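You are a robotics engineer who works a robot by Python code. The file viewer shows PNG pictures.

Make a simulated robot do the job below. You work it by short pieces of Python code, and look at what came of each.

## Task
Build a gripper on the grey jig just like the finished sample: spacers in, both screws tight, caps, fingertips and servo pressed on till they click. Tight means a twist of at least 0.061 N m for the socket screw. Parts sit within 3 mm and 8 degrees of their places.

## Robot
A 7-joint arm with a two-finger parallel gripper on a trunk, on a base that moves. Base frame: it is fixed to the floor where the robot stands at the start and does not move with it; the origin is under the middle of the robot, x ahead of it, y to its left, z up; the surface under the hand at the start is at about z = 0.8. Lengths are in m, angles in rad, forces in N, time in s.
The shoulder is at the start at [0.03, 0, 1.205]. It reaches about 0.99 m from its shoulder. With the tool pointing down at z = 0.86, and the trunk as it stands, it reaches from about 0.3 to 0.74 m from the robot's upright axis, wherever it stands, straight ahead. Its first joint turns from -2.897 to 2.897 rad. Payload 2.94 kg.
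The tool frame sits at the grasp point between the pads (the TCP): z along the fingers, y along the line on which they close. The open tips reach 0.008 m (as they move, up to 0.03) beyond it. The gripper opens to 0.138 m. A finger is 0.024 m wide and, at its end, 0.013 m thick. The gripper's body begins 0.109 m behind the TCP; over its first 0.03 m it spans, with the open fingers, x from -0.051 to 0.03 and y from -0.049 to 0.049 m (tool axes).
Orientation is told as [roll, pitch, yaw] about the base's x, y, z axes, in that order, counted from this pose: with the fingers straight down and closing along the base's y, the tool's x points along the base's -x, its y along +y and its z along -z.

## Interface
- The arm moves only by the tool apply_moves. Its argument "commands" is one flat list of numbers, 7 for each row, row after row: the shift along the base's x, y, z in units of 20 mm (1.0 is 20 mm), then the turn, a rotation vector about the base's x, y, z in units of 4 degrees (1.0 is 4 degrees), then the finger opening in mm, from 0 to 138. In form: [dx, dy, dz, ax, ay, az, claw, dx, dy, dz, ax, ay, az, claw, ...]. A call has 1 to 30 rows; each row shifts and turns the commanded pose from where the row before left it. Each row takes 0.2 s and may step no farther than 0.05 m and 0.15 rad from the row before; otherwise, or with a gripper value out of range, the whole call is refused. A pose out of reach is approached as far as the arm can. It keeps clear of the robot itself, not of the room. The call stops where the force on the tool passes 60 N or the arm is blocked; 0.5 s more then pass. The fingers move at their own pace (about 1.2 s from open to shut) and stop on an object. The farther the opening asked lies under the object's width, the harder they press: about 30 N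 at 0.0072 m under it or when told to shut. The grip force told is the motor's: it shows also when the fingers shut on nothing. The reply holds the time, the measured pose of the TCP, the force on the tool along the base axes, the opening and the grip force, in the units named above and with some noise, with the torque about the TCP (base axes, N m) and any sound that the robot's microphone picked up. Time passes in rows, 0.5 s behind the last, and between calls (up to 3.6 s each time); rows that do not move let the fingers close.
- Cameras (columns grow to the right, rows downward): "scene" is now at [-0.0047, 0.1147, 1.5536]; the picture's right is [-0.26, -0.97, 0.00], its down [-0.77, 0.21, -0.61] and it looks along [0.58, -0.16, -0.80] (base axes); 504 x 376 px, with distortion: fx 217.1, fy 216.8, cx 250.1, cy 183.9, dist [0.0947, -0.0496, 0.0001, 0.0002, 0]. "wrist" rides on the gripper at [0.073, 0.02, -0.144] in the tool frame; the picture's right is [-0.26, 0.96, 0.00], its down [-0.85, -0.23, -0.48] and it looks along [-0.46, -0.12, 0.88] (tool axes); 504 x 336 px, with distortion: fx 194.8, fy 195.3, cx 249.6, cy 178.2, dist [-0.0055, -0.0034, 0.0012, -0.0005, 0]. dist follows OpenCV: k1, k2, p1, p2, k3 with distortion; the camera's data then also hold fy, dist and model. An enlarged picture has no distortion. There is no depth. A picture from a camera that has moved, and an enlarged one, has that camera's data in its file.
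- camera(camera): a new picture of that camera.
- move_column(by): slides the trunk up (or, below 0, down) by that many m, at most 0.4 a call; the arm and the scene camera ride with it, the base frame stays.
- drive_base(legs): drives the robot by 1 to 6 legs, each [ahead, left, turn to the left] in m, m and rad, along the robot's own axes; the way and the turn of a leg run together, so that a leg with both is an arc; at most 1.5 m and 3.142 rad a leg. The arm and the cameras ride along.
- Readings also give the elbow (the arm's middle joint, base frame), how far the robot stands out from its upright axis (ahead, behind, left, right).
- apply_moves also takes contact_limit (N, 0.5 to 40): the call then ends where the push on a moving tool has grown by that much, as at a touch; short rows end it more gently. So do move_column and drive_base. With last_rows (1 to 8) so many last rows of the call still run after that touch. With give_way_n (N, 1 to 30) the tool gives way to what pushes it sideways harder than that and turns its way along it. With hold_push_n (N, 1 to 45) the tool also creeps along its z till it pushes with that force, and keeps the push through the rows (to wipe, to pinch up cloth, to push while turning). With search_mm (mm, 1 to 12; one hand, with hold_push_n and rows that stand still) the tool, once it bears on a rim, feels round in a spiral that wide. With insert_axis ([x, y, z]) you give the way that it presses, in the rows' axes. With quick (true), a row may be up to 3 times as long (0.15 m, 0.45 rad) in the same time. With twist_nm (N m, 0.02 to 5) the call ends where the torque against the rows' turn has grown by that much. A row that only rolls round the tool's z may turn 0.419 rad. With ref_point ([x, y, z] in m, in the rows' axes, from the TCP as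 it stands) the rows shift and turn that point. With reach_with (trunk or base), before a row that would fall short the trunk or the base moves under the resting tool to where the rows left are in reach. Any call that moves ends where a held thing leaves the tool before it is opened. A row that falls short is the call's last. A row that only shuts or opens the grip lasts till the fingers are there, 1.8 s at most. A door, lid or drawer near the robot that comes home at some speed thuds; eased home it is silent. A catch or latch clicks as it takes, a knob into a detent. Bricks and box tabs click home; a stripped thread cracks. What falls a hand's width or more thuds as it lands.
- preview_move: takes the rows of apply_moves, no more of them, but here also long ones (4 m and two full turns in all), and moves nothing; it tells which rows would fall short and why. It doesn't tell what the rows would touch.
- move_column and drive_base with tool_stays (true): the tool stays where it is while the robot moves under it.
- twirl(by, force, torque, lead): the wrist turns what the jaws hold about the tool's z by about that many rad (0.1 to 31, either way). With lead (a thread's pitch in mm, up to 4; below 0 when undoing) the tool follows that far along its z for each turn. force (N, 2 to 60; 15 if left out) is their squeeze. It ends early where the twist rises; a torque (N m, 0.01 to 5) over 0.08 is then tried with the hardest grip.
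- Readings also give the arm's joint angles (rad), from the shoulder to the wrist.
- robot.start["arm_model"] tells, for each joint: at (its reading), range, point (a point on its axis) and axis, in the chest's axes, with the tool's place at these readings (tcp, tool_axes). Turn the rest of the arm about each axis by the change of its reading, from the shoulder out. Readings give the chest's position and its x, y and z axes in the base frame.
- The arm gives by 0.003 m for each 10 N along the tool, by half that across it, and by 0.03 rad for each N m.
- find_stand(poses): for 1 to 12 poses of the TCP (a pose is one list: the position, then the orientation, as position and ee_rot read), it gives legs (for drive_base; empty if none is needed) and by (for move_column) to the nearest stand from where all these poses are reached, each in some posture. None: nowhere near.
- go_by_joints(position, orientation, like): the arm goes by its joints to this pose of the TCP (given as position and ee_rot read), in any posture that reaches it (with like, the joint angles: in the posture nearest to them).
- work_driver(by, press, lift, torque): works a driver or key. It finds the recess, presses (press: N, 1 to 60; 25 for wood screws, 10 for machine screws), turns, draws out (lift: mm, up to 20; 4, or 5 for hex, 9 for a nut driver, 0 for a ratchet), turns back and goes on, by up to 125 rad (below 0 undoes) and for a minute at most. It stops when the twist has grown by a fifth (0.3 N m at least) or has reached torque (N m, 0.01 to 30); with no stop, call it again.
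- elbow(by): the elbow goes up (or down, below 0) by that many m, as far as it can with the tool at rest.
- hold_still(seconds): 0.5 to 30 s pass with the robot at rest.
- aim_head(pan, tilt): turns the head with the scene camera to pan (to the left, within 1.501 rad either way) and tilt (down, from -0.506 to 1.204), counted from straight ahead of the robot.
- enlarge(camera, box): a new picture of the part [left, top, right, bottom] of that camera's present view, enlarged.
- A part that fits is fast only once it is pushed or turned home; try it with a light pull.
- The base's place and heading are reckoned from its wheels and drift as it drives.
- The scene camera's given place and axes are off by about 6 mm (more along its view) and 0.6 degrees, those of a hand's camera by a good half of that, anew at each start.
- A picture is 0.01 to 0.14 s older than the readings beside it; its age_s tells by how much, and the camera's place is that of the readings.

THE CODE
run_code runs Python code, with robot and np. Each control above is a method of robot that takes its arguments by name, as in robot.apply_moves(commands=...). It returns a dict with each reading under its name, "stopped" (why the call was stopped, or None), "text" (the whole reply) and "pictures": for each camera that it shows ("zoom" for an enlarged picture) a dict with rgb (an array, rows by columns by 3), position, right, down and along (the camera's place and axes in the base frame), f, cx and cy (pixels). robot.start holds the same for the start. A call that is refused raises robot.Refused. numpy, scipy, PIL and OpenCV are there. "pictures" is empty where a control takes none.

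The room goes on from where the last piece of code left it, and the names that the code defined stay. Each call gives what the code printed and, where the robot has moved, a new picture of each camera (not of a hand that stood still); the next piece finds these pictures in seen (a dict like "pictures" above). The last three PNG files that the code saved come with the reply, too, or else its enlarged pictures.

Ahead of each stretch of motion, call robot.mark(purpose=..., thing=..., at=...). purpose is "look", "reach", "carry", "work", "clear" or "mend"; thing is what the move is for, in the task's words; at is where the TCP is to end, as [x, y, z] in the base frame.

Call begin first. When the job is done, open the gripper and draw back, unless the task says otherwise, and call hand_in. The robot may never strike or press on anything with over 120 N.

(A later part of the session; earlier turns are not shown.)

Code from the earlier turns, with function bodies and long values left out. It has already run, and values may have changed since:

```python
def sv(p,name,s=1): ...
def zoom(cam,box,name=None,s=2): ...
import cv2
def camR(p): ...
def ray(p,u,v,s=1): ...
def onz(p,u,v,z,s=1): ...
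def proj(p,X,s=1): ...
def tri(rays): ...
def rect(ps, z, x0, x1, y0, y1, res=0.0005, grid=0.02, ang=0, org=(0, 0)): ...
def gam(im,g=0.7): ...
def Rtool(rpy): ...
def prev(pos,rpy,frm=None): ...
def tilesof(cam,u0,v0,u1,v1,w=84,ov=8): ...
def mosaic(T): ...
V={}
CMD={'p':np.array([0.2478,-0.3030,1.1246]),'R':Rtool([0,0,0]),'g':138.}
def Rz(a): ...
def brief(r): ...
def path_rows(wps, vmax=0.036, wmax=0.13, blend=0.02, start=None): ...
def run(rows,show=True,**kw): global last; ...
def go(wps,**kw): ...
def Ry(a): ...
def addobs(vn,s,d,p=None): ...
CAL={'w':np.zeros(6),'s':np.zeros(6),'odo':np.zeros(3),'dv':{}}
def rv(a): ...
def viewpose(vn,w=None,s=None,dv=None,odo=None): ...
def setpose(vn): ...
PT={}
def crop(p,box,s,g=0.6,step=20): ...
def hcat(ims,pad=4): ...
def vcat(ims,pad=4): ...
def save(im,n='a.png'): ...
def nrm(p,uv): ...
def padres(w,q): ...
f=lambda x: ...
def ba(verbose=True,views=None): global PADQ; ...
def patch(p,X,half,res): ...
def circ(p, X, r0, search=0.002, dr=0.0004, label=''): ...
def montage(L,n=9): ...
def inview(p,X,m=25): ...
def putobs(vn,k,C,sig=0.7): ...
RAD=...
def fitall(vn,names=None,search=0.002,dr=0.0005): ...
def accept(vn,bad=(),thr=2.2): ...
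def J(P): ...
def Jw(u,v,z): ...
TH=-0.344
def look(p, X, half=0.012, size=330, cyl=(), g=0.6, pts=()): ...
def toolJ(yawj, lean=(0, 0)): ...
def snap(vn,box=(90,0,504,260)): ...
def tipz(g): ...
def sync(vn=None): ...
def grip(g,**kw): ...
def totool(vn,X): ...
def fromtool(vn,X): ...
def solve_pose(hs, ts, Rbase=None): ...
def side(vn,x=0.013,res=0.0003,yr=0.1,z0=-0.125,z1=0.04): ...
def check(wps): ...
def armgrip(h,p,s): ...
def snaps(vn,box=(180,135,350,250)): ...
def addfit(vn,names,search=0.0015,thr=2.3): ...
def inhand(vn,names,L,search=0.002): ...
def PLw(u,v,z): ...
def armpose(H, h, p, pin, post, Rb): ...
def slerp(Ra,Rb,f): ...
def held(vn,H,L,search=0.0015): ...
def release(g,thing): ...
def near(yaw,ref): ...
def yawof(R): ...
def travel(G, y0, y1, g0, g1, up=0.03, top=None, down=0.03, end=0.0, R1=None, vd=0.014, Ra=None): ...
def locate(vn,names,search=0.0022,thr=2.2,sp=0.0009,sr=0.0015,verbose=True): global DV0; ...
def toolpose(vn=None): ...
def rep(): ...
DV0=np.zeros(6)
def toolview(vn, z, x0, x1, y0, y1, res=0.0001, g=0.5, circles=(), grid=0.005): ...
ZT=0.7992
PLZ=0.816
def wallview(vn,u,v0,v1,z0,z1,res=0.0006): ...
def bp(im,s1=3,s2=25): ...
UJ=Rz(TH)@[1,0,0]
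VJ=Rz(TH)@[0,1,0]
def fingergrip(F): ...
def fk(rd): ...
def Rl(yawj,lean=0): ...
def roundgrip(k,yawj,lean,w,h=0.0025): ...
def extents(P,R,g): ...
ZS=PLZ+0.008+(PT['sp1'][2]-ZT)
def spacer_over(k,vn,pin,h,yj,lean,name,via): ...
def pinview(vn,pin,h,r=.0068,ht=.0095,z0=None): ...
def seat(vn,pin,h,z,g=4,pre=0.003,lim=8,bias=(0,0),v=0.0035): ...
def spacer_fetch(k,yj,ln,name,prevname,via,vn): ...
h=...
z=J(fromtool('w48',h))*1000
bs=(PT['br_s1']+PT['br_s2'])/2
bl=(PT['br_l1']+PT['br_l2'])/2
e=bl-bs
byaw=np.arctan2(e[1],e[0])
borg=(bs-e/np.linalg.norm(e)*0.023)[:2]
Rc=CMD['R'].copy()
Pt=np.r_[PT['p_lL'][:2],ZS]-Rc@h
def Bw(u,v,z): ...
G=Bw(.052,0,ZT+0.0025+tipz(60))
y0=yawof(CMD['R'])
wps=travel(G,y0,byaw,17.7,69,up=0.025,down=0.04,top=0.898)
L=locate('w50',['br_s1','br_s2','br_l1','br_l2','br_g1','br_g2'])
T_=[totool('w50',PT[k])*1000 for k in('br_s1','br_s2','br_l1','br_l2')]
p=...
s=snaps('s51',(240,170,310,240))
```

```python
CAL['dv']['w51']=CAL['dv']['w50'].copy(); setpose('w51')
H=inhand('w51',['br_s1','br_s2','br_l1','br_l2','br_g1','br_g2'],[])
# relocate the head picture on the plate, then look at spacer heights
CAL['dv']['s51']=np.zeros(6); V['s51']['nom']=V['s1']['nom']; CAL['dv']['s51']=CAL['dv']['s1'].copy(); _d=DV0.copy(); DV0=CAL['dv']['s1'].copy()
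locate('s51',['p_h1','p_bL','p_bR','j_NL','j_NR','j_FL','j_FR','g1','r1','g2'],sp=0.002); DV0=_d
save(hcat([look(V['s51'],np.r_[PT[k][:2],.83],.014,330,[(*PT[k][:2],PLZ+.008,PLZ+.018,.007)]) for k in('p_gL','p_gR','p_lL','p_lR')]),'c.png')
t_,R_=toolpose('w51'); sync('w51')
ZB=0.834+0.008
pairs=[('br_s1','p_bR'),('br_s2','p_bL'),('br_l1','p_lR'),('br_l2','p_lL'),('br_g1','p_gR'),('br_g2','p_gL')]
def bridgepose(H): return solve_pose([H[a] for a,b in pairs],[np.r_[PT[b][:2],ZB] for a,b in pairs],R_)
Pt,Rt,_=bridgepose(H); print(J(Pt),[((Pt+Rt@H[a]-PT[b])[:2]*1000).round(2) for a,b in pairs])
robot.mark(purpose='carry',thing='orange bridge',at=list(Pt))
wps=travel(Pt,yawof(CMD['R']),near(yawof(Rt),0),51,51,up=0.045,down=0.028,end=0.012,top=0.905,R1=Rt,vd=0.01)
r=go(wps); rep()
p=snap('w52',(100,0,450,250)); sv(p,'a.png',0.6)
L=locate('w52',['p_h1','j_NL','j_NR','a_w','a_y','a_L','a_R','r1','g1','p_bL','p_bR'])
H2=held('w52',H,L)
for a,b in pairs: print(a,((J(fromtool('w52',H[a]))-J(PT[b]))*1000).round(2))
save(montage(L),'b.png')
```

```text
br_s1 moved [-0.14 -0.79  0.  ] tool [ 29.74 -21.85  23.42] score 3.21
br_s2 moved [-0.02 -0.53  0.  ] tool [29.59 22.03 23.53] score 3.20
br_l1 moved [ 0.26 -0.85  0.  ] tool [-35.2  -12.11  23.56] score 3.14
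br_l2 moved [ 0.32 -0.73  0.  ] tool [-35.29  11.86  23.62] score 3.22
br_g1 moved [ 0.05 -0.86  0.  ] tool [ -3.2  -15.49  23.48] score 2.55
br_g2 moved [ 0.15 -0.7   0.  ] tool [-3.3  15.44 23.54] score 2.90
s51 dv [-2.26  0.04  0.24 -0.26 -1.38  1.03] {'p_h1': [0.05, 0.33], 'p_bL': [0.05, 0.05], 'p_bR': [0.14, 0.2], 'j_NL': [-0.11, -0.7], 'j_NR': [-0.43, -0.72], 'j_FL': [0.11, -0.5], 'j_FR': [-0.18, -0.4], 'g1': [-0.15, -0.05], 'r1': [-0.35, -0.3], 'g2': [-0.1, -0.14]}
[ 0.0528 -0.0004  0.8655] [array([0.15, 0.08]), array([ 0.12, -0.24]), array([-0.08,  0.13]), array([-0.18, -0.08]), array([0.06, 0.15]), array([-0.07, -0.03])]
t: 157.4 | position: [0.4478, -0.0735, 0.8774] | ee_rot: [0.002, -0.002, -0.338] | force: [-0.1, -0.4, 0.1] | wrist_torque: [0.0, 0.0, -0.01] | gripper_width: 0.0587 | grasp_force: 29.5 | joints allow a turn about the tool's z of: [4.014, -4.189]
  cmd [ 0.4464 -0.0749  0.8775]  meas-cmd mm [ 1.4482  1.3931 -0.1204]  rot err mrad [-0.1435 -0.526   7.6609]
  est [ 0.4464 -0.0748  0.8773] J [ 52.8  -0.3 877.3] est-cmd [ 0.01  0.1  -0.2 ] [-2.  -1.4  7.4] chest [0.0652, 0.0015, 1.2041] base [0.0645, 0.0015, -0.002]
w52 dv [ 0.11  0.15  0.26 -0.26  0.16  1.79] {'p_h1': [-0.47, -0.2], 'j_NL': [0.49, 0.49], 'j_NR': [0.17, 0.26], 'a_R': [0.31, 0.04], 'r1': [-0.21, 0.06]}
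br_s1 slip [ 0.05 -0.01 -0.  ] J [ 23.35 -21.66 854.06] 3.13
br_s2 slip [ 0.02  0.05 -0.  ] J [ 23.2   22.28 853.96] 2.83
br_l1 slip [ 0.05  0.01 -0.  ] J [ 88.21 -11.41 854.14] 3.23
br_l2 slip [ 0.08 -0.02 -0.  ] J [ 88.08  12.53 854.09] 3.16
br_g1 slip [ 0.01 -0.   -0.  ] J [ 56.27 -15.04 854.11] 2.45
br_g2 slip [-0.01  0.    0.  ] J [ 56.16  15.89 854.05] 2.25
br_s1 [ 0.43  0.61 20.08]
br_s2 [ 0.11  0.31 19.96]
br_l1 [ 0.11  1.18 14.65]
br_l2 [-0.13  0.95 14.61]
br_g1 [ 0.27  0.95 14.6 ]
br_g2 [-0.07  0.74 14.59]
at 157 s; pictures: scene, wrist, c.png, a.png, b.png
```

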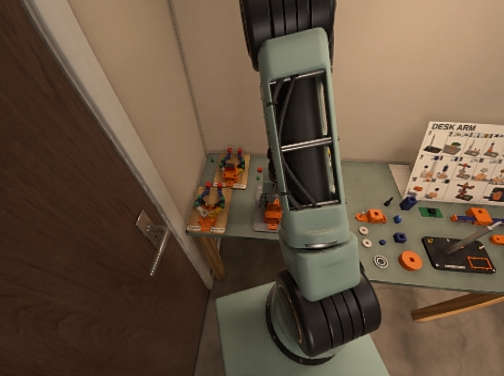

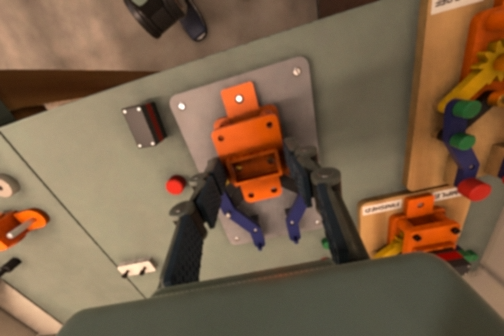

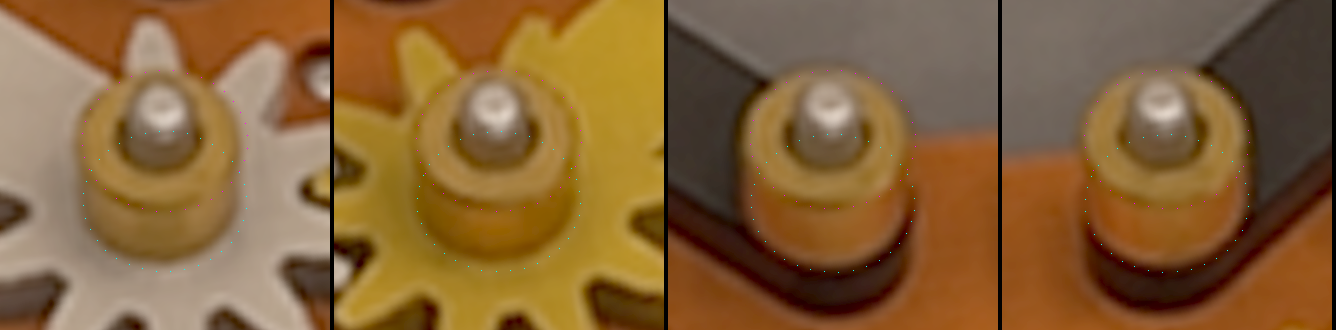

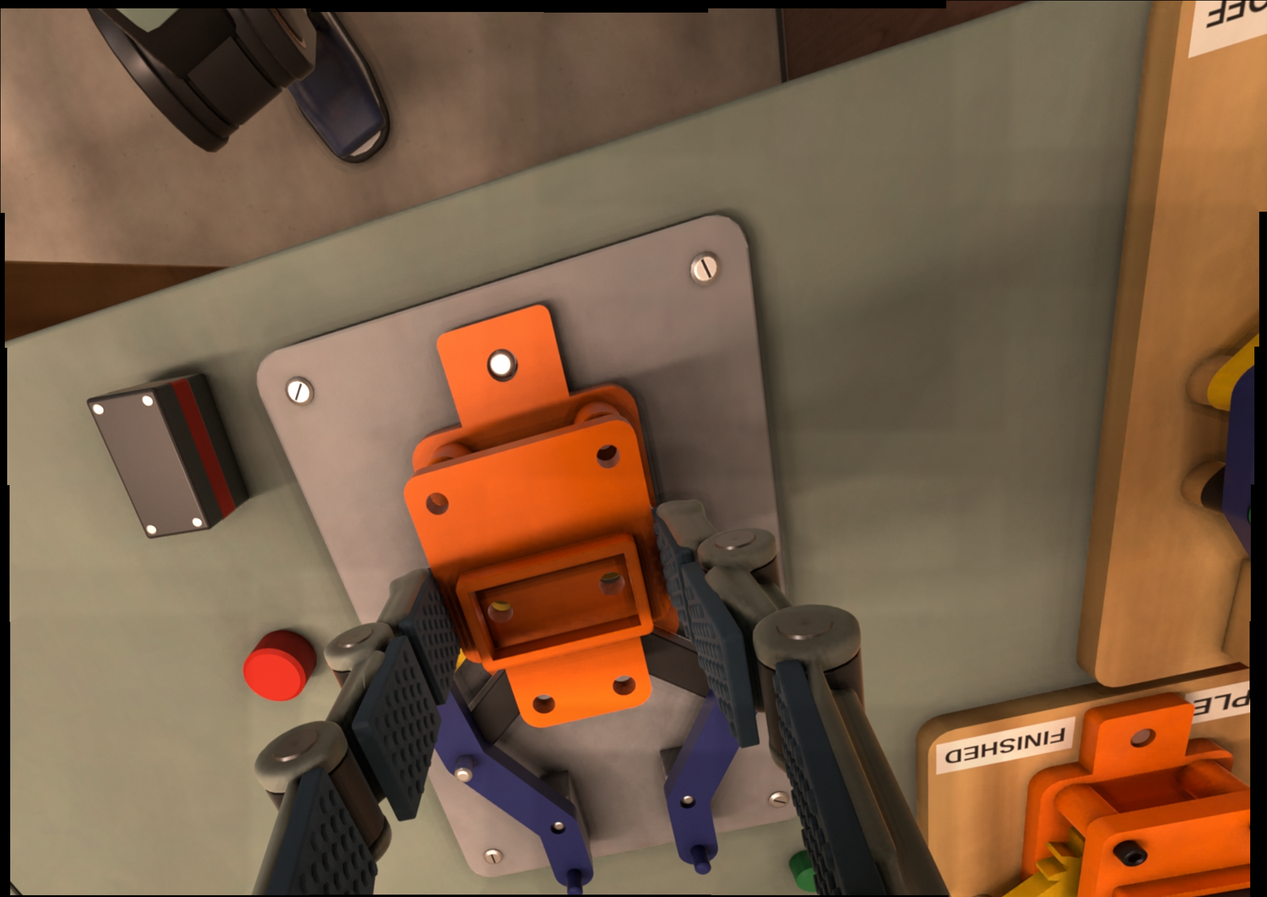

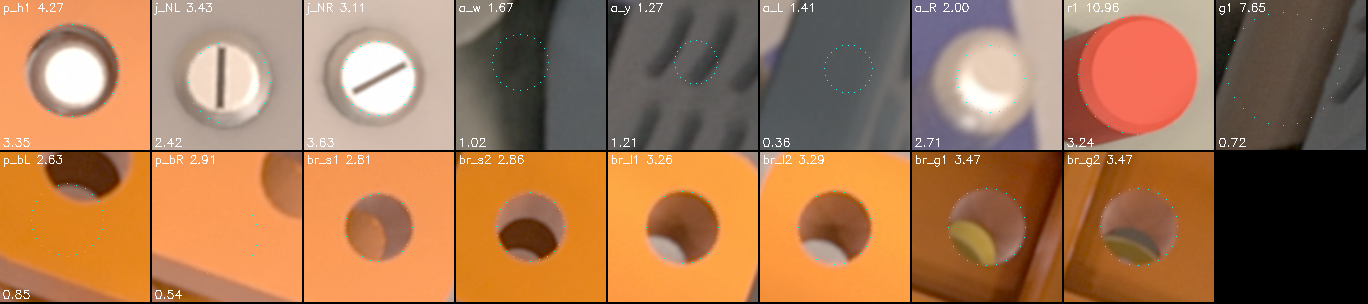

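```python
sync('w52')
Pt,Rt,_=bridgepose(H); Pt=Pt+UJ*0.0002+VJ*0.0005; Rt=Rz(0.003)@Rt
r=go([(Pt+[0,0,0.009],Rt,51,0.002),(Pt+[0,0,0.0003],Rt,51,0.0025)],contact_limit=10); rep()
p=snap('w53',(100,0,450,250)); sv(p,'a.png',0.6)
L=locate('w53',['p_h1','j_NL','j_NR','a_R','r1'])
H2=held('w53',H,L)
save(montage(L),'b.png')
```

```text
t: 159.1 | position: [0.4479, -0.0738, 0.8669] | ee_rot: [0.001, -0.003, -0.345] | force: [1.2, 1.1, 3.1] | wrist_torque: [0.02, 0.08, 0.02] | gripper_width: 0.0587 | grasp_force: 29.1 | joints allow a turn about the tool's z of: [4.014, -4.189]
  cmd [ 0.4467 -0.0745  0.8658]  meas-cmd mm [1.1913 0.6898 1.0796]  rot err mrad [-1.4232 -1.1301 -2.3414]
  est [ 0.446  -0.0751  0.8668] J [ 52.5  -0.7 866.8] est-cmd [-0.73 -0.64  0.95] [-0.7  0.2 -2.8] chest [0.0651, 0.0016, 1.2042] base [0.0646, 0.0015, -0.002]
w53 dv [ 0.06  0.67  0.12 -0.23  0.33  2.1 ] {'p_h1': [-0.46, -0.15], 'j_NL': [0.46, 0.32], 'j_NR': [0.14, 0.28], 'a_R': [0.36, -0.0], 'r1': [-0.27, 0.1]}
br_s1 slip [ 0.02 -0.02 -0.  ] J [ 22.65 -21.79 843.42] 3.28
br_s2 slip [ 0.06  0.04 -0.  ] J [ 22.73  22.16 843.35] 2.69
br_l1 slip [ 0.15  0.06 -0.  ] J [ 87.46 -11.92 843.38] 3.39
br_l2 slip [ 0.13 -0.01 -0.  ] J [ 87.55  11.98 843.34] 3.37
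br_g1 slip [ 0.12 -0.09 -0.  ] J [ 55.49 -15.47 843.4 ] 2.27
br_g2 slip [ 0.05  0.06 -0.  ] J [ 55.64  15.61 843.37] 2.43
at 159 s; pictures: scene, wrist, a.png, b.png
```

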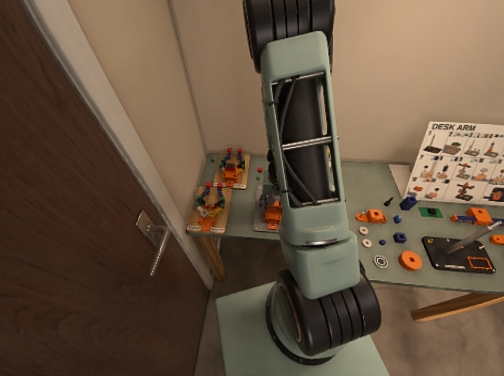

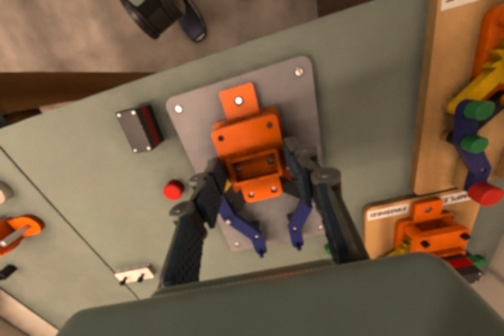

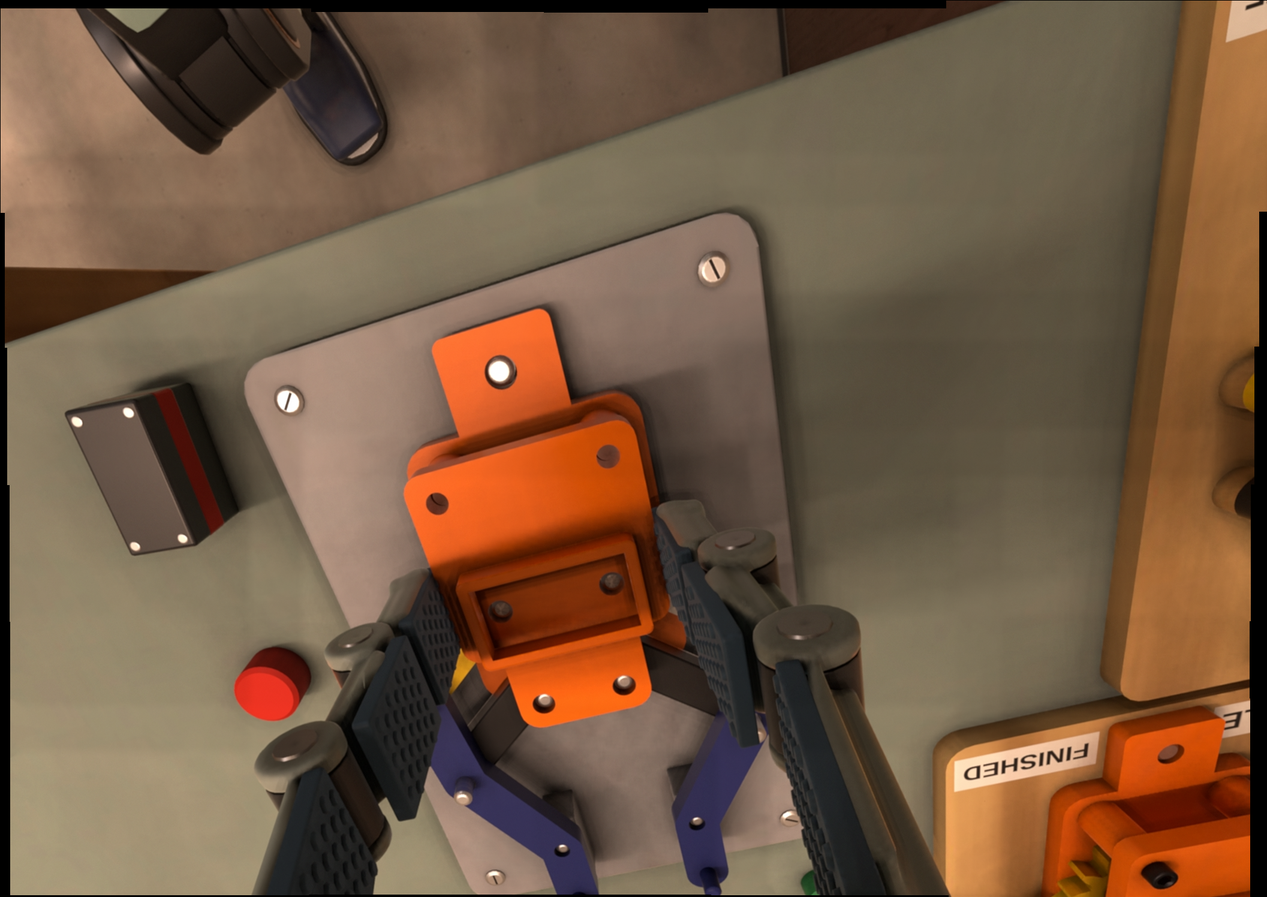

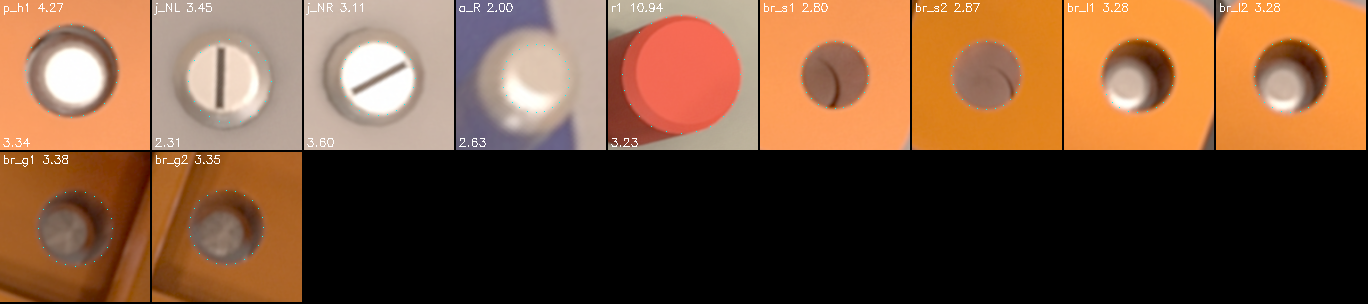

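```python
for k,a in dict(t_sR='br_s1',t_sL='br_s2',t_lR='br_l1',t_lL='br_l2',t_gR='br_g1',t_gL='br_g2').items():
    PT[k]=fromtool('w53',H2[a]); RAD[k]=RAD[a]
def pix(vn,u,v,s): return ray(V[vn],u,v,s)
for nm,rs in dict(sc1=[pix('w7',787,314,.6),pix('w8',600,313,.6),pix('w51',190,515,.6),pix('w32',1020,219,.55)],sc2=[pix('w7',741,165,.6),pix('w8',552,140,.6),pix('w51',131,373,.6)]).items():
    X,e_=tri(rs); PT[nm]=X; print(nm,J(X)*1000,e_)
L=[]
for k in('sc1','sc2'):
    for it in range(2):
        rs=[];L1=[]
        for v in('w7','w8','w50','w32','w2','w11'):
            if not inview(V[v],PT[k],30): continue
            C,r_,s,vis=circ(V[v],PT[k],.0042,.001,.0003,k+v); L1.append(vis)
            if s>2.0: rs.append((V[v]['position'],(C-V[v]['position'])/np.linalg.norm(C-V[v]['position'])))
        PT[k],e_=tri(rs)
    print(k,J(PT[k])*1000,e_); L+=L1
save(montage(L),'b.png')
X=PT['sc1']
save(hcat([look(V[v],X-[0,0,.006],.013,330,[(X[0],X[1],X[2]-.005,X[2],.00425),(X[0],X[1],X[2]-.012,X[2]-.005,.0025)],g=0.45) for v in('w11','w32','w50','s1')]),'a.png')
```

```text
sc1 [ 207.0672 -226.4172  818.9774] [np.float64(0.26), np.float64(0.61), np.float64(1.0), np.float64(0.6)]
sc2 [ 207.3031 -258.4419  819.5926] [np.float64(0.13), np.float64(0.5), np.float64(0.57)]
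sc1 [ 207.5929 -226.2882  820.632 ] [np.float64(0.14), np.float64(0.22), np.float64(0.16), np.float64(0.06), np.float64(0.23), np.float64(0.39)]
sc2 [ 207.4839 -258.1951  820.4509] [np.float64(0.17), np.float64(0.19), np.float64(0.04), np.float64(0.06)]
at 159 s; pictures: b.png, a.png
```

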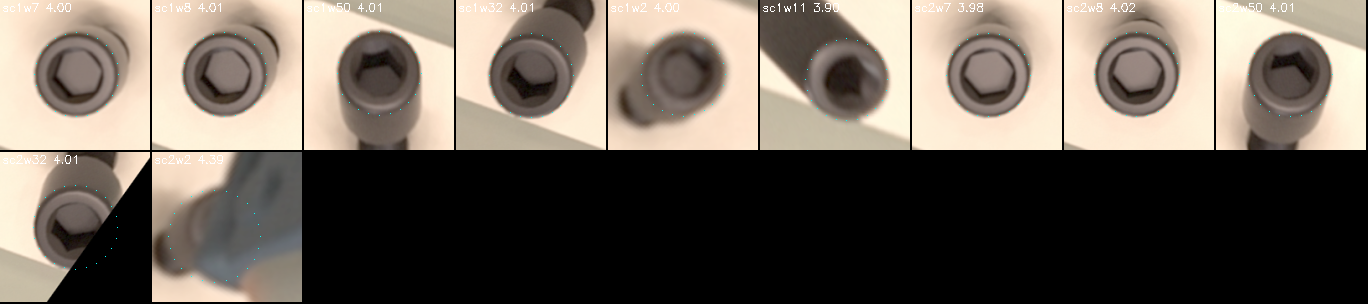

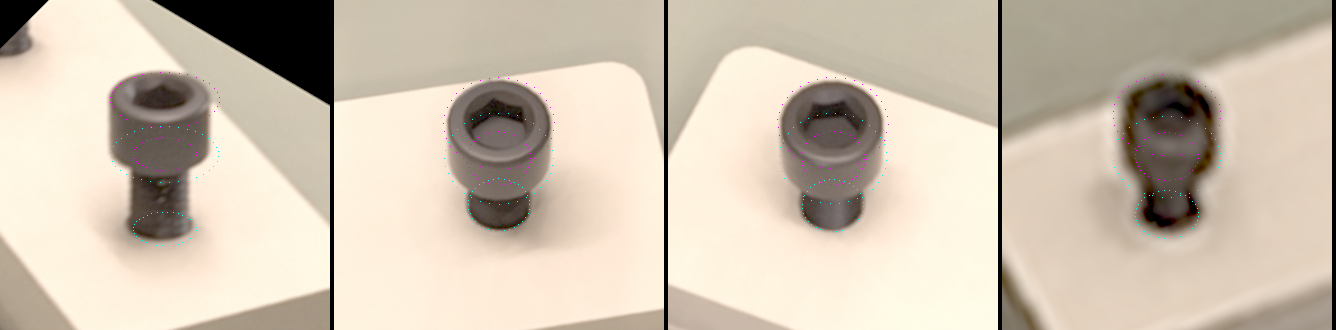

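```python
for k in('sc1','sc2'): PT[k][2]=0.8205; RAD[k]=4.0
def screwgrip(k): R=Rl(0,0); return np.r_[PT[k][:2],0.8155]-R[:,2]*tipz(8),R
G,R=screwgrip('sc1'); print(J(G))
release(65,'orange bridge')
y0=yawof(CMD['R']); wps=travel(G,y0,TH,65,16,up=0.022,down=0.03,end=0.009,top=0.90,R1=R)
robot.mark(purpose='reach',thing='first screw',at=list(G))
r=go(wps); rep()
p=snap('w54',(90,0,504,250)); sv(p,'a.png',0.55)
L=locate('w54',['sc1','sc2','g1','r1','j_FR','g3'])
print(totool('w54',PT['sc1'])*1000); save(montage(L),'b.png')
s=snaps('s54',(240,170,310,240)); save(cv2.resize(gam(s['rgb']),None,fx=1.8,fy=1.8,interpolation=cv2.INTER_CUBIC),'c.png')
```

```text
[ 0.2076 -0.2263  0.8441]
t: 162.7 | position: [0.5162, -0.3397, 0.8526] | ee_rot: [-0.002, -0.002, -0.345] | force: [-0.6, -0.1, -0.2] | wrist_torque: [0.02, 0.02, 0.01] | gripper_width: 0.017 | grasp_force: 0.0 | joints allow a turn about the tool's z of: [4.014, -3.316]
  cmd [ 0.5159 -0.3398  0.8531]  meas-cmd mm [ 0.3275  0.0636 -0.4857]  rot err mrad [-2.5579 -1.207  -1.002 ]
  est [ 0.515  -0.3397  0.8521] J [ 206.7 -226.6  852.1] est-cmd [-0.89  0.02 -0.97] [-3.6  0.7 -1.9] chest [0.0653, 0.0016, 1.2043] base [0.0645, 0.0015, -0.002]
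w54 dv [ 0.44  0.26  0.45  0.39 -0.37  0.38] {'sc1': [-0.0, 0.06], 'g1': [-0.03, -0.18], 'g3': [0.09, 0.07]}
[-0.4097  0.2362 32.0676]
at 163 s; pictures: scene, wrist, a.png, b.png, c.png
```

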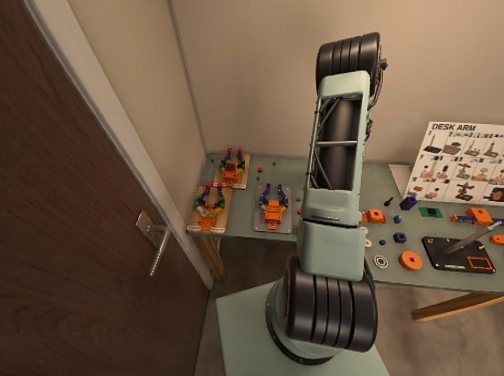

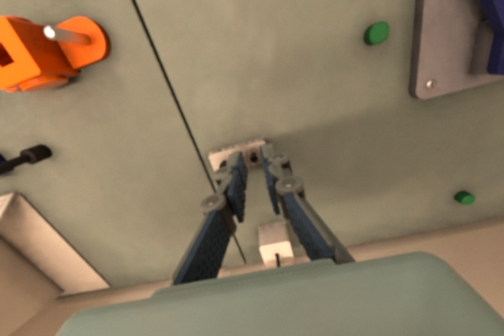

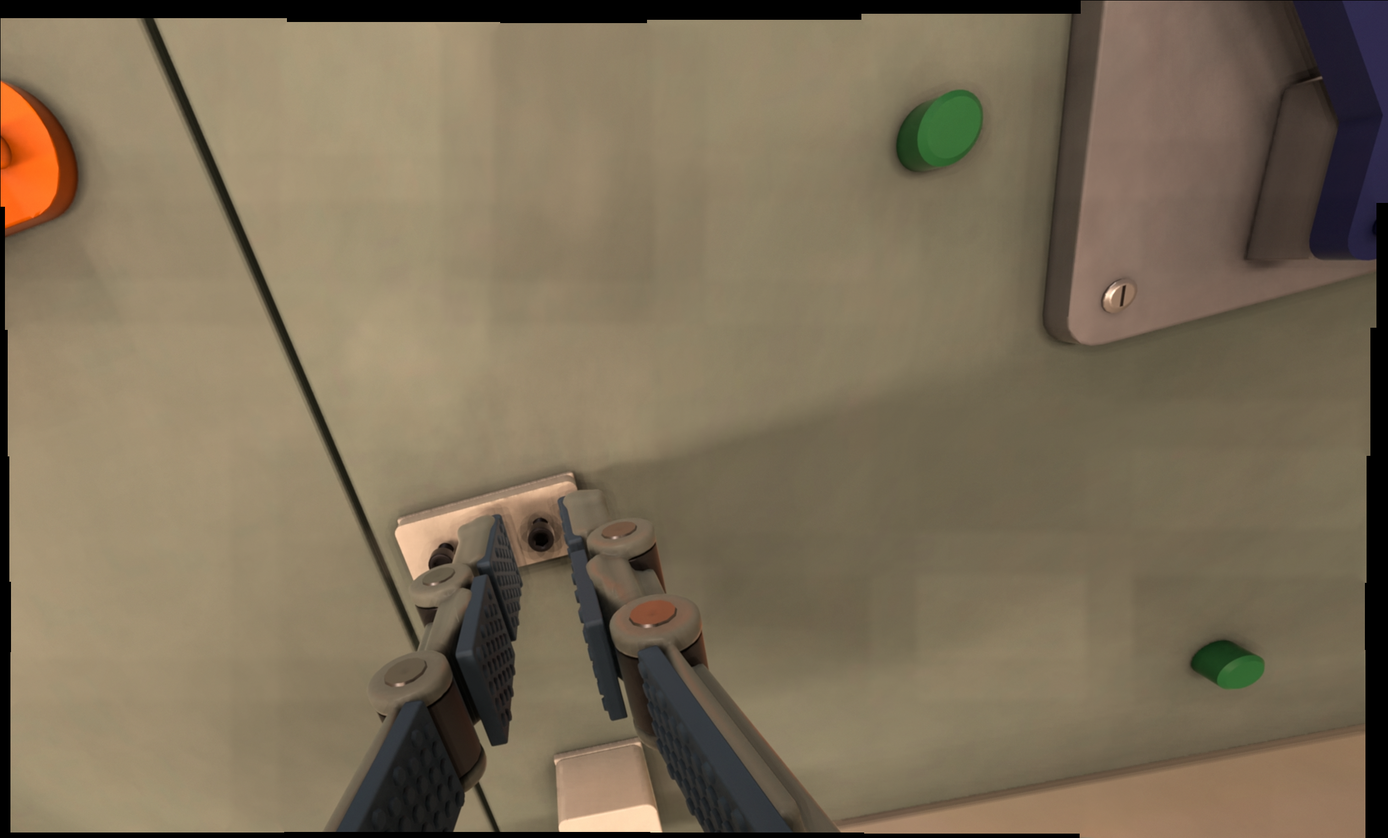

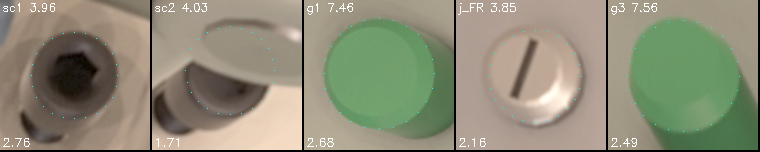

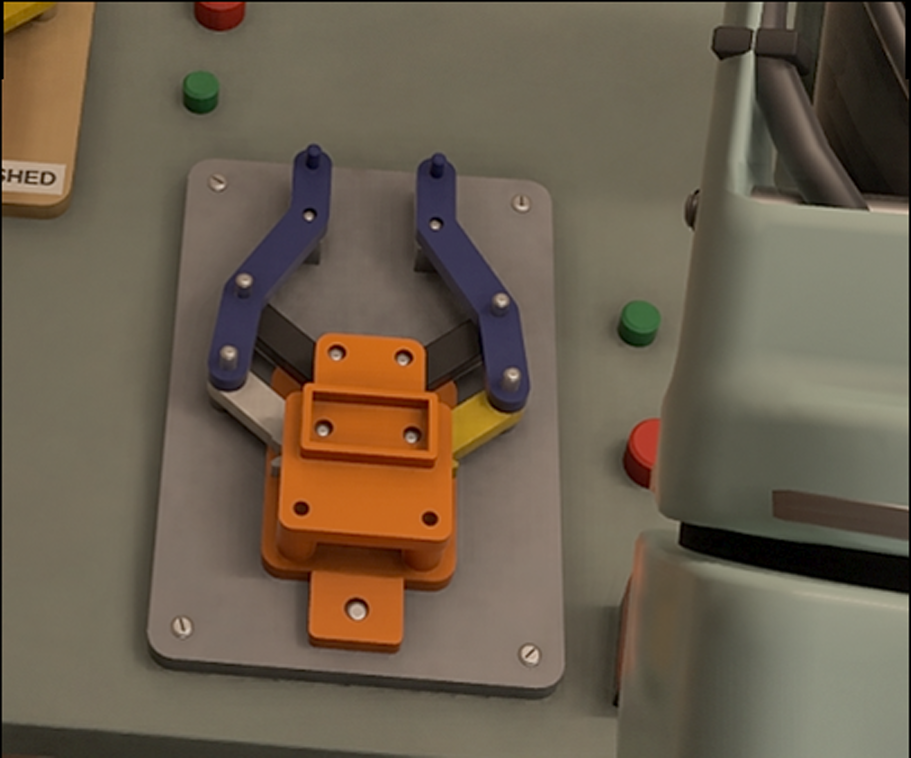

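```python
sync('w54'); Rc=CMD['R'].copy()
Gp=np.r_[PT['sc1'][:2],0.8205]-Rc@[0.002,0,tipz(8)-0.0053]
r=go([(Gp,Rc,16,0.005)],show=False)
r=run([[0,0,0,0,0,0,0]]); rep()
p=snap('w55',(150,0,504,230))
L=locate('w55',['g1','g3','j_FR'])
H=inhand('w55',['sc1'],L); h=H['sc1']
def screwview(vn,h,Ls=(0.014,0.016)):
    X=fromtool(vn,h); return look(V[vn],X-[0,0,.008],.013,440,[(X[0],X[1],X[2]-.0048,X[2],.004)]+[(X[0],X[1],X[2]-.0048-l,X[2]-.0048-l,.0023) for l in Ls],g=0.45)
A=screwview('w55',h)
t_,R_=toolpose('w55'); sync('w55')
ZBT=0.8423
Pt=np.r_[PT['t_sR'][:2],ZBT+0.016+0.0048+0.004]-R_@h
robot.mark(purpose='carry',thing='first screw',at=list(Pt-[0,0,0.012]))
p0=CMD['p'].copy()
wps=[(p0+[0,0,0.014],R_,0,0.008),(p0+[0,0,0.04],R_,0,0.02),(p0*0.6+Pt*0.4+[0,0,0.05],R_,0),(Pt+[0.004,-0.008,0.02],R_,0,0.03),(Pt+[0,0,0.01],R_,0,0.015),(Pt,R_,0,0.008)]
r=go(wps); rep()
p=snap('w56',(100,0,450,250)); sv(p,'a.png',0.6)
L+=locate('w56',['p_h1','t_sR','t_sL','t_gL','t_lL','t_lR','t_gR'])
H2=held('w56',H,L); print(J(PT['t_sR'])*1000)
save(vcat([montage(L),hcat([A,screwview('w56',h)])]),'b.png')
```

```text
t: 164.5 | position: [0.5191, -0.3398, 0.844] | ee_rot: [-0.002, -0.002, -0.345] | force: [0.1, -0.1, -0.3] | mean force: [0.32, 0.07, 0.01] | wrist_torque: [0.04, -0.01, -0.03] | gripper_width: 0.0075 | grasp_force: 29.8 | joints allow a turn about the tool's z of: [4.014, -3.316]
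  cmd [ 0.5178 -0.3404  0.8438]  meas-cmd mm [1.3381 0.565  0.2128]  rot err mrad [ 0.7035 -1.5316  0.5321]
  est [ 0.5185 -0.3395  0.8443] J [ 210.  -225.2  844.3] est-cmd [0.75 0.86 0.47] [ 0.8 -0.4  0.5] chest [0.0653, 0.0016, 1.2043] base [0.0646, 0.0015, -0.002]
w55 dv [ 0.04 -0.44 -0.01 -0.07  0.01 -0.39] {'g1': [-0.05, -0.1], 'g3': [-0.08, 0.14]}
sc1 moved [0.07 0.6  0.  ] tool [ 2.62  0.22 23.75] score 1.86
t: 168.0 | position: [0.4129, -0.085, 0.8903] | ee_rot: [0.004, 0.005, -0.345] | force: [0.6, 0.4, -0.7] | wrist_torque: [0.03, -0.02, -0.02] | gripper_width: 0.0075 | grasp_force: 29.8 | joints allow a turn about the tool's z of: [4.014, -4.189]
  cmd [ 0.4131 -0.0859  0.8909]  meas-cmd mm [-0.2311  0.9035 -0.5502]  rot err mrad [7.9524 3.4599 0.41  ]
  est [ 0.4136 -0.0858  0.8901] J [ 25.6 -21.7 890.1] est-cmd [ 0.43  0.08 -0.79] [5.8 2.5 0.6] chest [0.0653, 0.0016, 1.2044] base [0.0645, 0.0015, -0.002]
w56 dv [-0.98  0.5   0.32 -0.23  0.35  0.76] {'p_h1': [-0.51, -0.07], 't_sL': [0.13, 0.02], 't_gL': [0.19, 0.03]}
sc1 slip [-0.04  0.08  0.  ] J [ 21.71 -21.21 866.65] 1.91
[ 22.653  -21.787  843.4158]
at 168 s; pictures: scene, wrist, a.png, b.png
```

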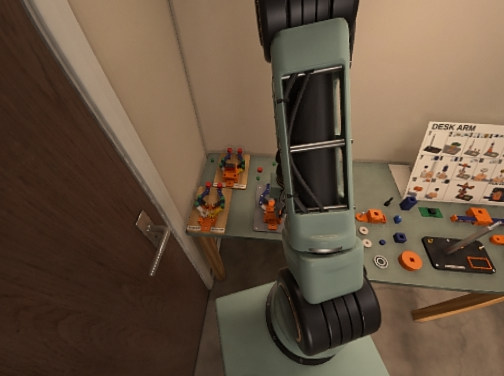

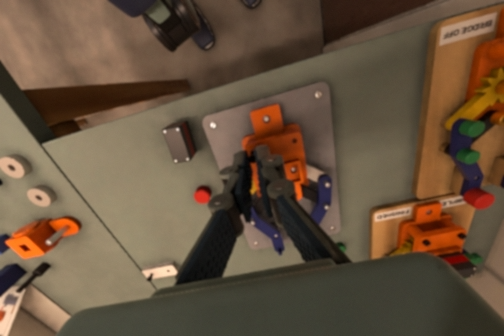

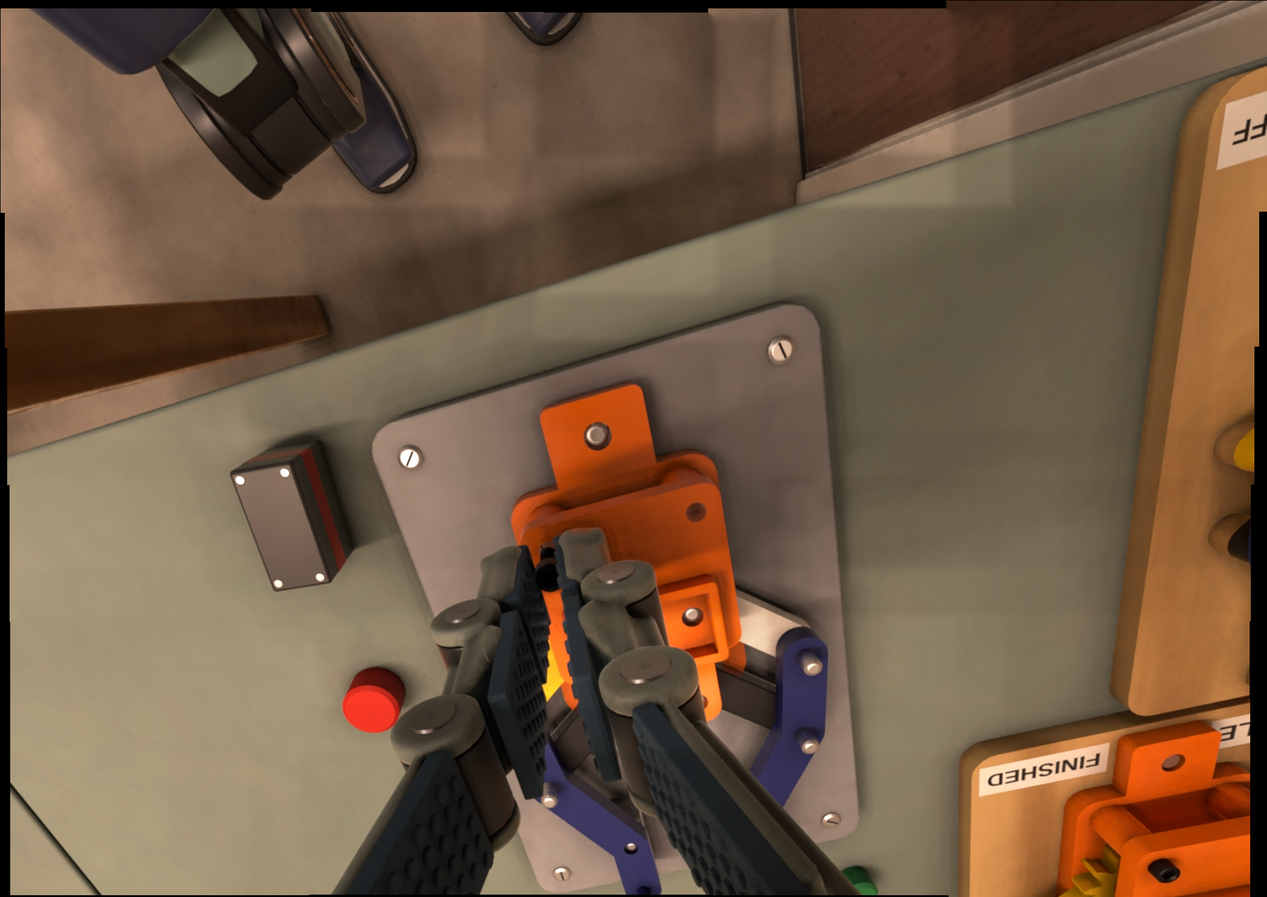

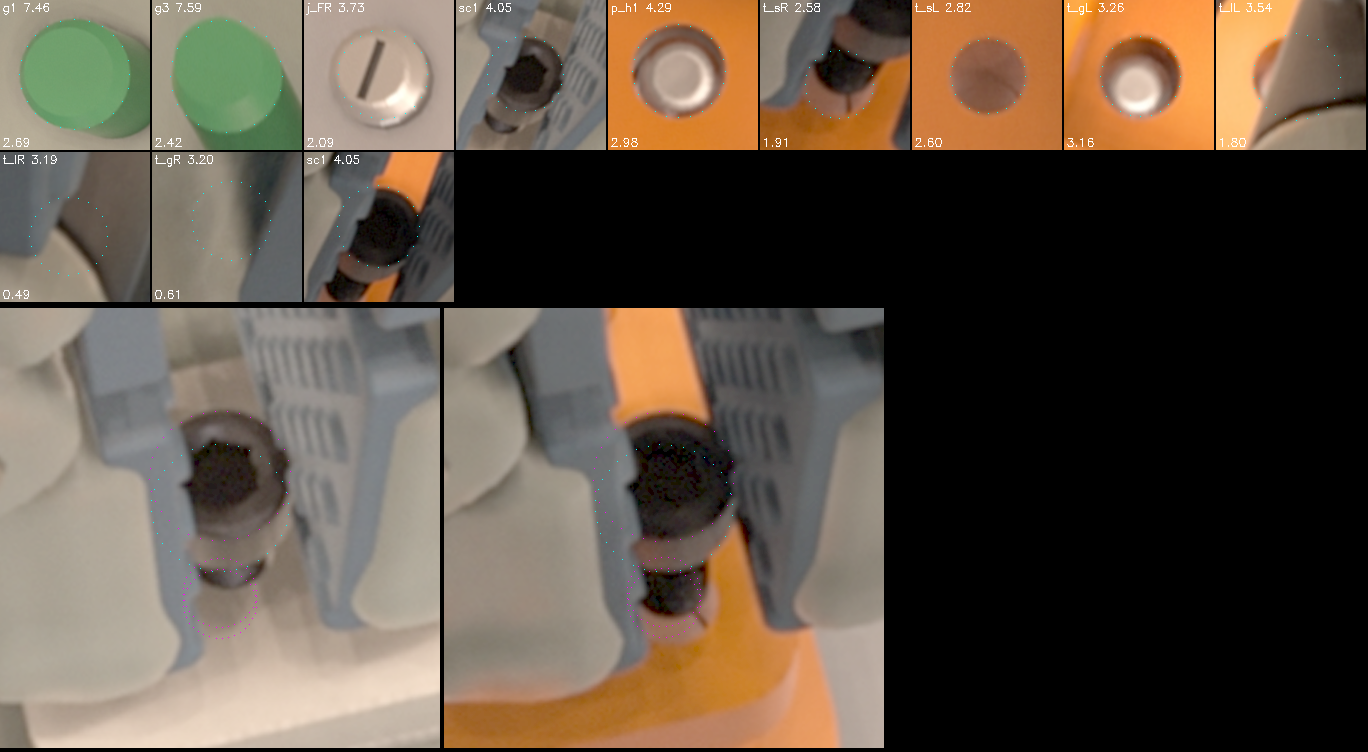

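```python
for k in PT:
    if k.startswith('t_'): PT[k][2]=0.8431
L=locate('w56',['t_sL','t_gL'],search=0.001)
h=(H['sc1']+H2['sc1'])/2; h[1]=0.0001
print(J(fromtool('w56',h))*1000)
sync('w56'); Rc=CMD['R'].copy(); tipv=h+R_.T@[0,0,-0.0173]
Pt=np.r_[PT['t_sR'][:2],0.8345]-Rc@tipv; print(J(fromtool('w56',tipv))*1000,J(Pt)*1000)
r=go([(np.r_[Pt[:2],CMD['p'][2]-0.0025],Rc,0,0.002),(Pt,Rc,0,0.0022)],contact_limit=5); rep()
p=snap('w57',(150,30,400,230)); sv(p,'a.png',0.7)
L+=locate('w57',['t_sL','t_gL'])
print(J(fromtool('w57',h))*1000,J(fromtool('w57',tipv))*1000); held('w57',{'sc1':h},L)
save(vcat([montage(L),screwview('w57',h,())]),'b.png')
```

```text
w56 dv [-0.84  0.62 -0.05  0.03  0.05  0.14] {'t_sL': [-0.03, -0.02], 't_gL': [0.03, -0.0]}
[ 21.7856 -21.2316 866.2728]
[ 21.709  -21.1513 848.9732] [ 25.4188 -22.0246 875.5375]
t: 170.0 | position: [0.4146, -0.0872, 0.8769] | ee_rot: [0.004, 0.005, -0.345] | force: [-0.4, 0.1, 0.0] | wrist_torque: [0.01, 0.01, 0.0] | gripper_width: 0.0075 | grasp_force: 29.6 | joints allow a turn about the tool's z of: [4.014, -4.189]
  cmd [ 0.4133 -0.086   0.8755]  meas-cmd mm [ 1.3396 -1.1721  1.3625]  rot err mrad [ 2.0851  0.8643 -0.3012]
  est [ 0.4134 -0.0865  0.8765] J [ 25.7 -22.4 876.5] est-cmd [ 0.09 -0.47  0.92] [ 0.2 -0.1  0.9] chest [0.0654, 0.0015, 1.2044] base [0.0646, 0.0015, -0.002]
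w57 dv [-0.63  0.75  0.01  0.03 -0.   -0.  ] {'t_sL': [0.02, -0.01], 't_gL': [-0.0, 0.0]}
[ 22.8704 -21.9522 852.7294] [ 22.7946 -21.8671 835.4298]
sc1 slip [-0.01 -0.06 -0.  ] J [ 22.88 -22.01 852.73] 1.75
at 170 s; pictures: scene, wrist, a.png, b.png
```

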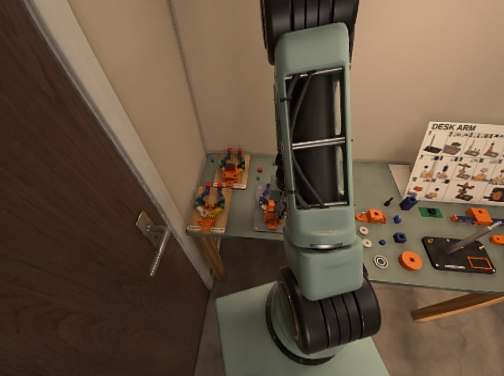

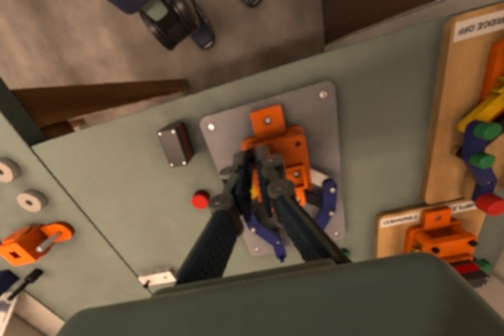

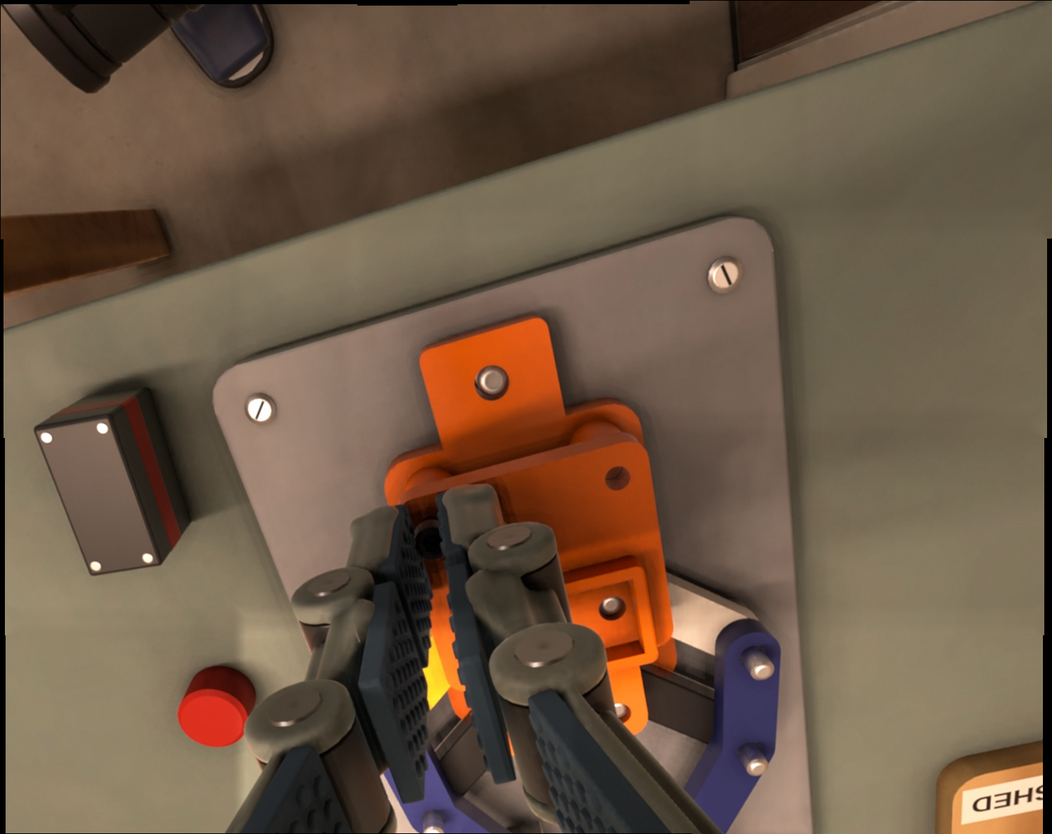

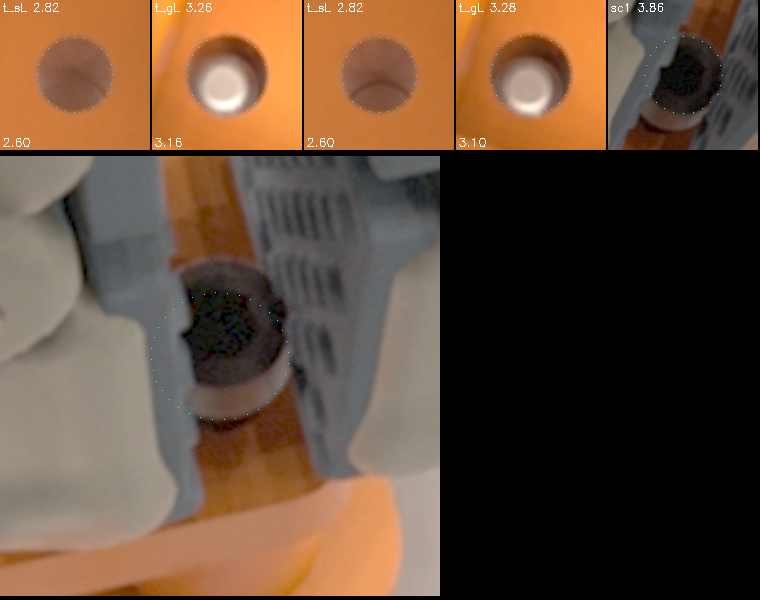

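```python
r=run([[0,0,-0.05,0,0,0,0]]*3,contact_limit=3); rep()
t,R=toolpose(); print(J(t+R@h)*1000)
```

```text
t: 171.3 | position: [0.4136, -0.0855, 0.8753] | ee_rot: [0.0, 0.003, -0.346] | force: [0.1, 0.8, -0.2] | wrist_torque: [0.02, 0.01, -0.01] | gripper_width: 0.007 | grasp_force: 29.8 | joints allow a turn about the tool's z of: [4.014, -4.189] | stopped in row 3: the force on the tool changed by as much as was asked; the commanded pose now lies on the row's line, as far along as the tool got
  cmd [ 0.4136 -0.0855  0.8753]  meas-cmd mm [0. 0. 0.]  rot err mrad [-2.3553  0.3354 -1.2866]
  est [ 0.4122 -0.086   0.8745] J [ 24.4 -22.3 874.5] est-cmd [-1.43 -0.48 -0.79] [-2.3  1.5 -1.8] chest [0.0652, 0.0016, 1.2044] base [0.0646, 0.0015, -0.002]
[ 21.6756 -22.251  850.7723]
at 171 s; pictures: scene, wrist
```

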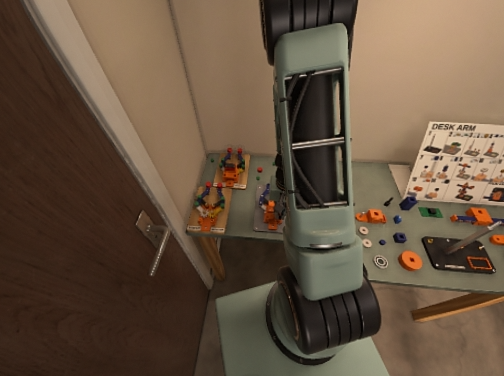

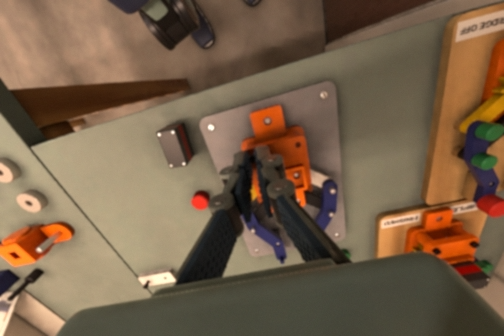

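```python
R=Rl(0,0); Gp=np.r_[PT['sc2'][:2],0.8205]-R@[0.002,0,tipz(8)-0.0050]
release(14,'first screw')
y0=yawof(CMD['R']); wps=travel(Gp,y0,TH,14,16,up=0.018,down=0.03,end=0.009,top=0.90,R1=R)
robot.mark(purpose='reach',thing='second screw',at=list(Gp))
r=go(wps); rep()
p=snap('w58',(150,0,504,250))
L=locate('w58',['sc2','g1','j_FR','g3'])
print(totool('w58',PT['sc2'])*1000)
s=snaps('s58',(240,170,310,240)); save(cv2.resize(gam(s['rgb']),None,fx=1.8,fy=1.8,interpolation=cv2.INTER_CUBIC),'c.png')
sync('w58'); Rc=CMD['R'].copy()
Gp=np.r_[PT['sc2'][:2],0.8205]-Rc@[0.002,0,tipz(8)-0.0050]
r=go([(Gp,Rc,16,0.005)],show=False)
r=run([[0,0,0,0,0,0,0]]); rep()
p=snap('w59',(150,0,504,230))
L+=locate('w59',['g1','g3','j_FR'])
H=inhand('w59',['sc2'],L); h=H['sc2']
save(vcat([montage(L),screwview('w59',h,())]),'b.png')
```

```text
t: 174.9 | position: [0.5063, -0.372, 0.8525] | ee_rot: [-0.004, -0.002, -0.344] | force: [-0.2, -0.9, 0.0] | wrist_torque: [-0.02, -0.01, -0.01] | gripper_width: 0.0157 | grasp_force: 0.0 | joints allow a turn about the tool's z of: [4.014, -3.316]
  cmd [ 0.5069 -0.3704  0.8531]  meas-cmd mm [-0.592  -1.5611 -0.5857]  rot err mrad [-4.4402 -0.5338 -0.004 ]
  est [ 0.5053 -0.3718  0.8524] J [ 208.5 -260.   852.4] est-cmd [-1.57 -1.32 -0.73] [-4.8 -0.8 -3.7] chest [0.0653, 0.0016, 1.2047] base [0.0646, 0.0015, -0.002]
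w58 dv [ 0.39  0.89  0.09 -0.14 -0.05  0.6 ] {'sc2': [0.06, 0.07], 'g1': [-0.16, -0.21]}
[ 1.9047  1.2796 31.9397]
t: 176.9 | position: [0.5083, -0.3695, 0.8435] | ee_rot: [-0.004, -0.004, -0.344] | force: [-0.3, -0.5, 0.4] | mean force: [0.18, 0.32, -0.07] | wrist_torque: [-0.01, 0.04, 0.0] | gripper_width: 0.0081 | grasp_force: 30.1 | joints allow a turn about the tool's z of: [4.014, -3.316]
  cmd [ 0.5069 -0.3703  0.8441]  meas-cmd mm [ 1.4296  0.8289 -0.5903]  rot err mrad [-0.2138 -1.5711  3.0446]
  est [ 0.5068 -0.37    0.8436] J [ 209.2 -257.8  843.6] est-cmd [-0.09  0.34 -0.47] [-0.8 -0.6  1.2] chest [0.0653, 0.0016, 1.2047] base [0.0646, 0.0015, -0.002]
w59 dv [ 0.42  0.59  0.01 -0.   -0.05 -0.24] {'g1': [0.04, 0.09]}
sc2 moved [-0.19  0.37  0.  ] tool [ 2.68 -0.04 23.12] score 1.93
at 177 s; pictures: scene, wrist, c.png, b.png
```

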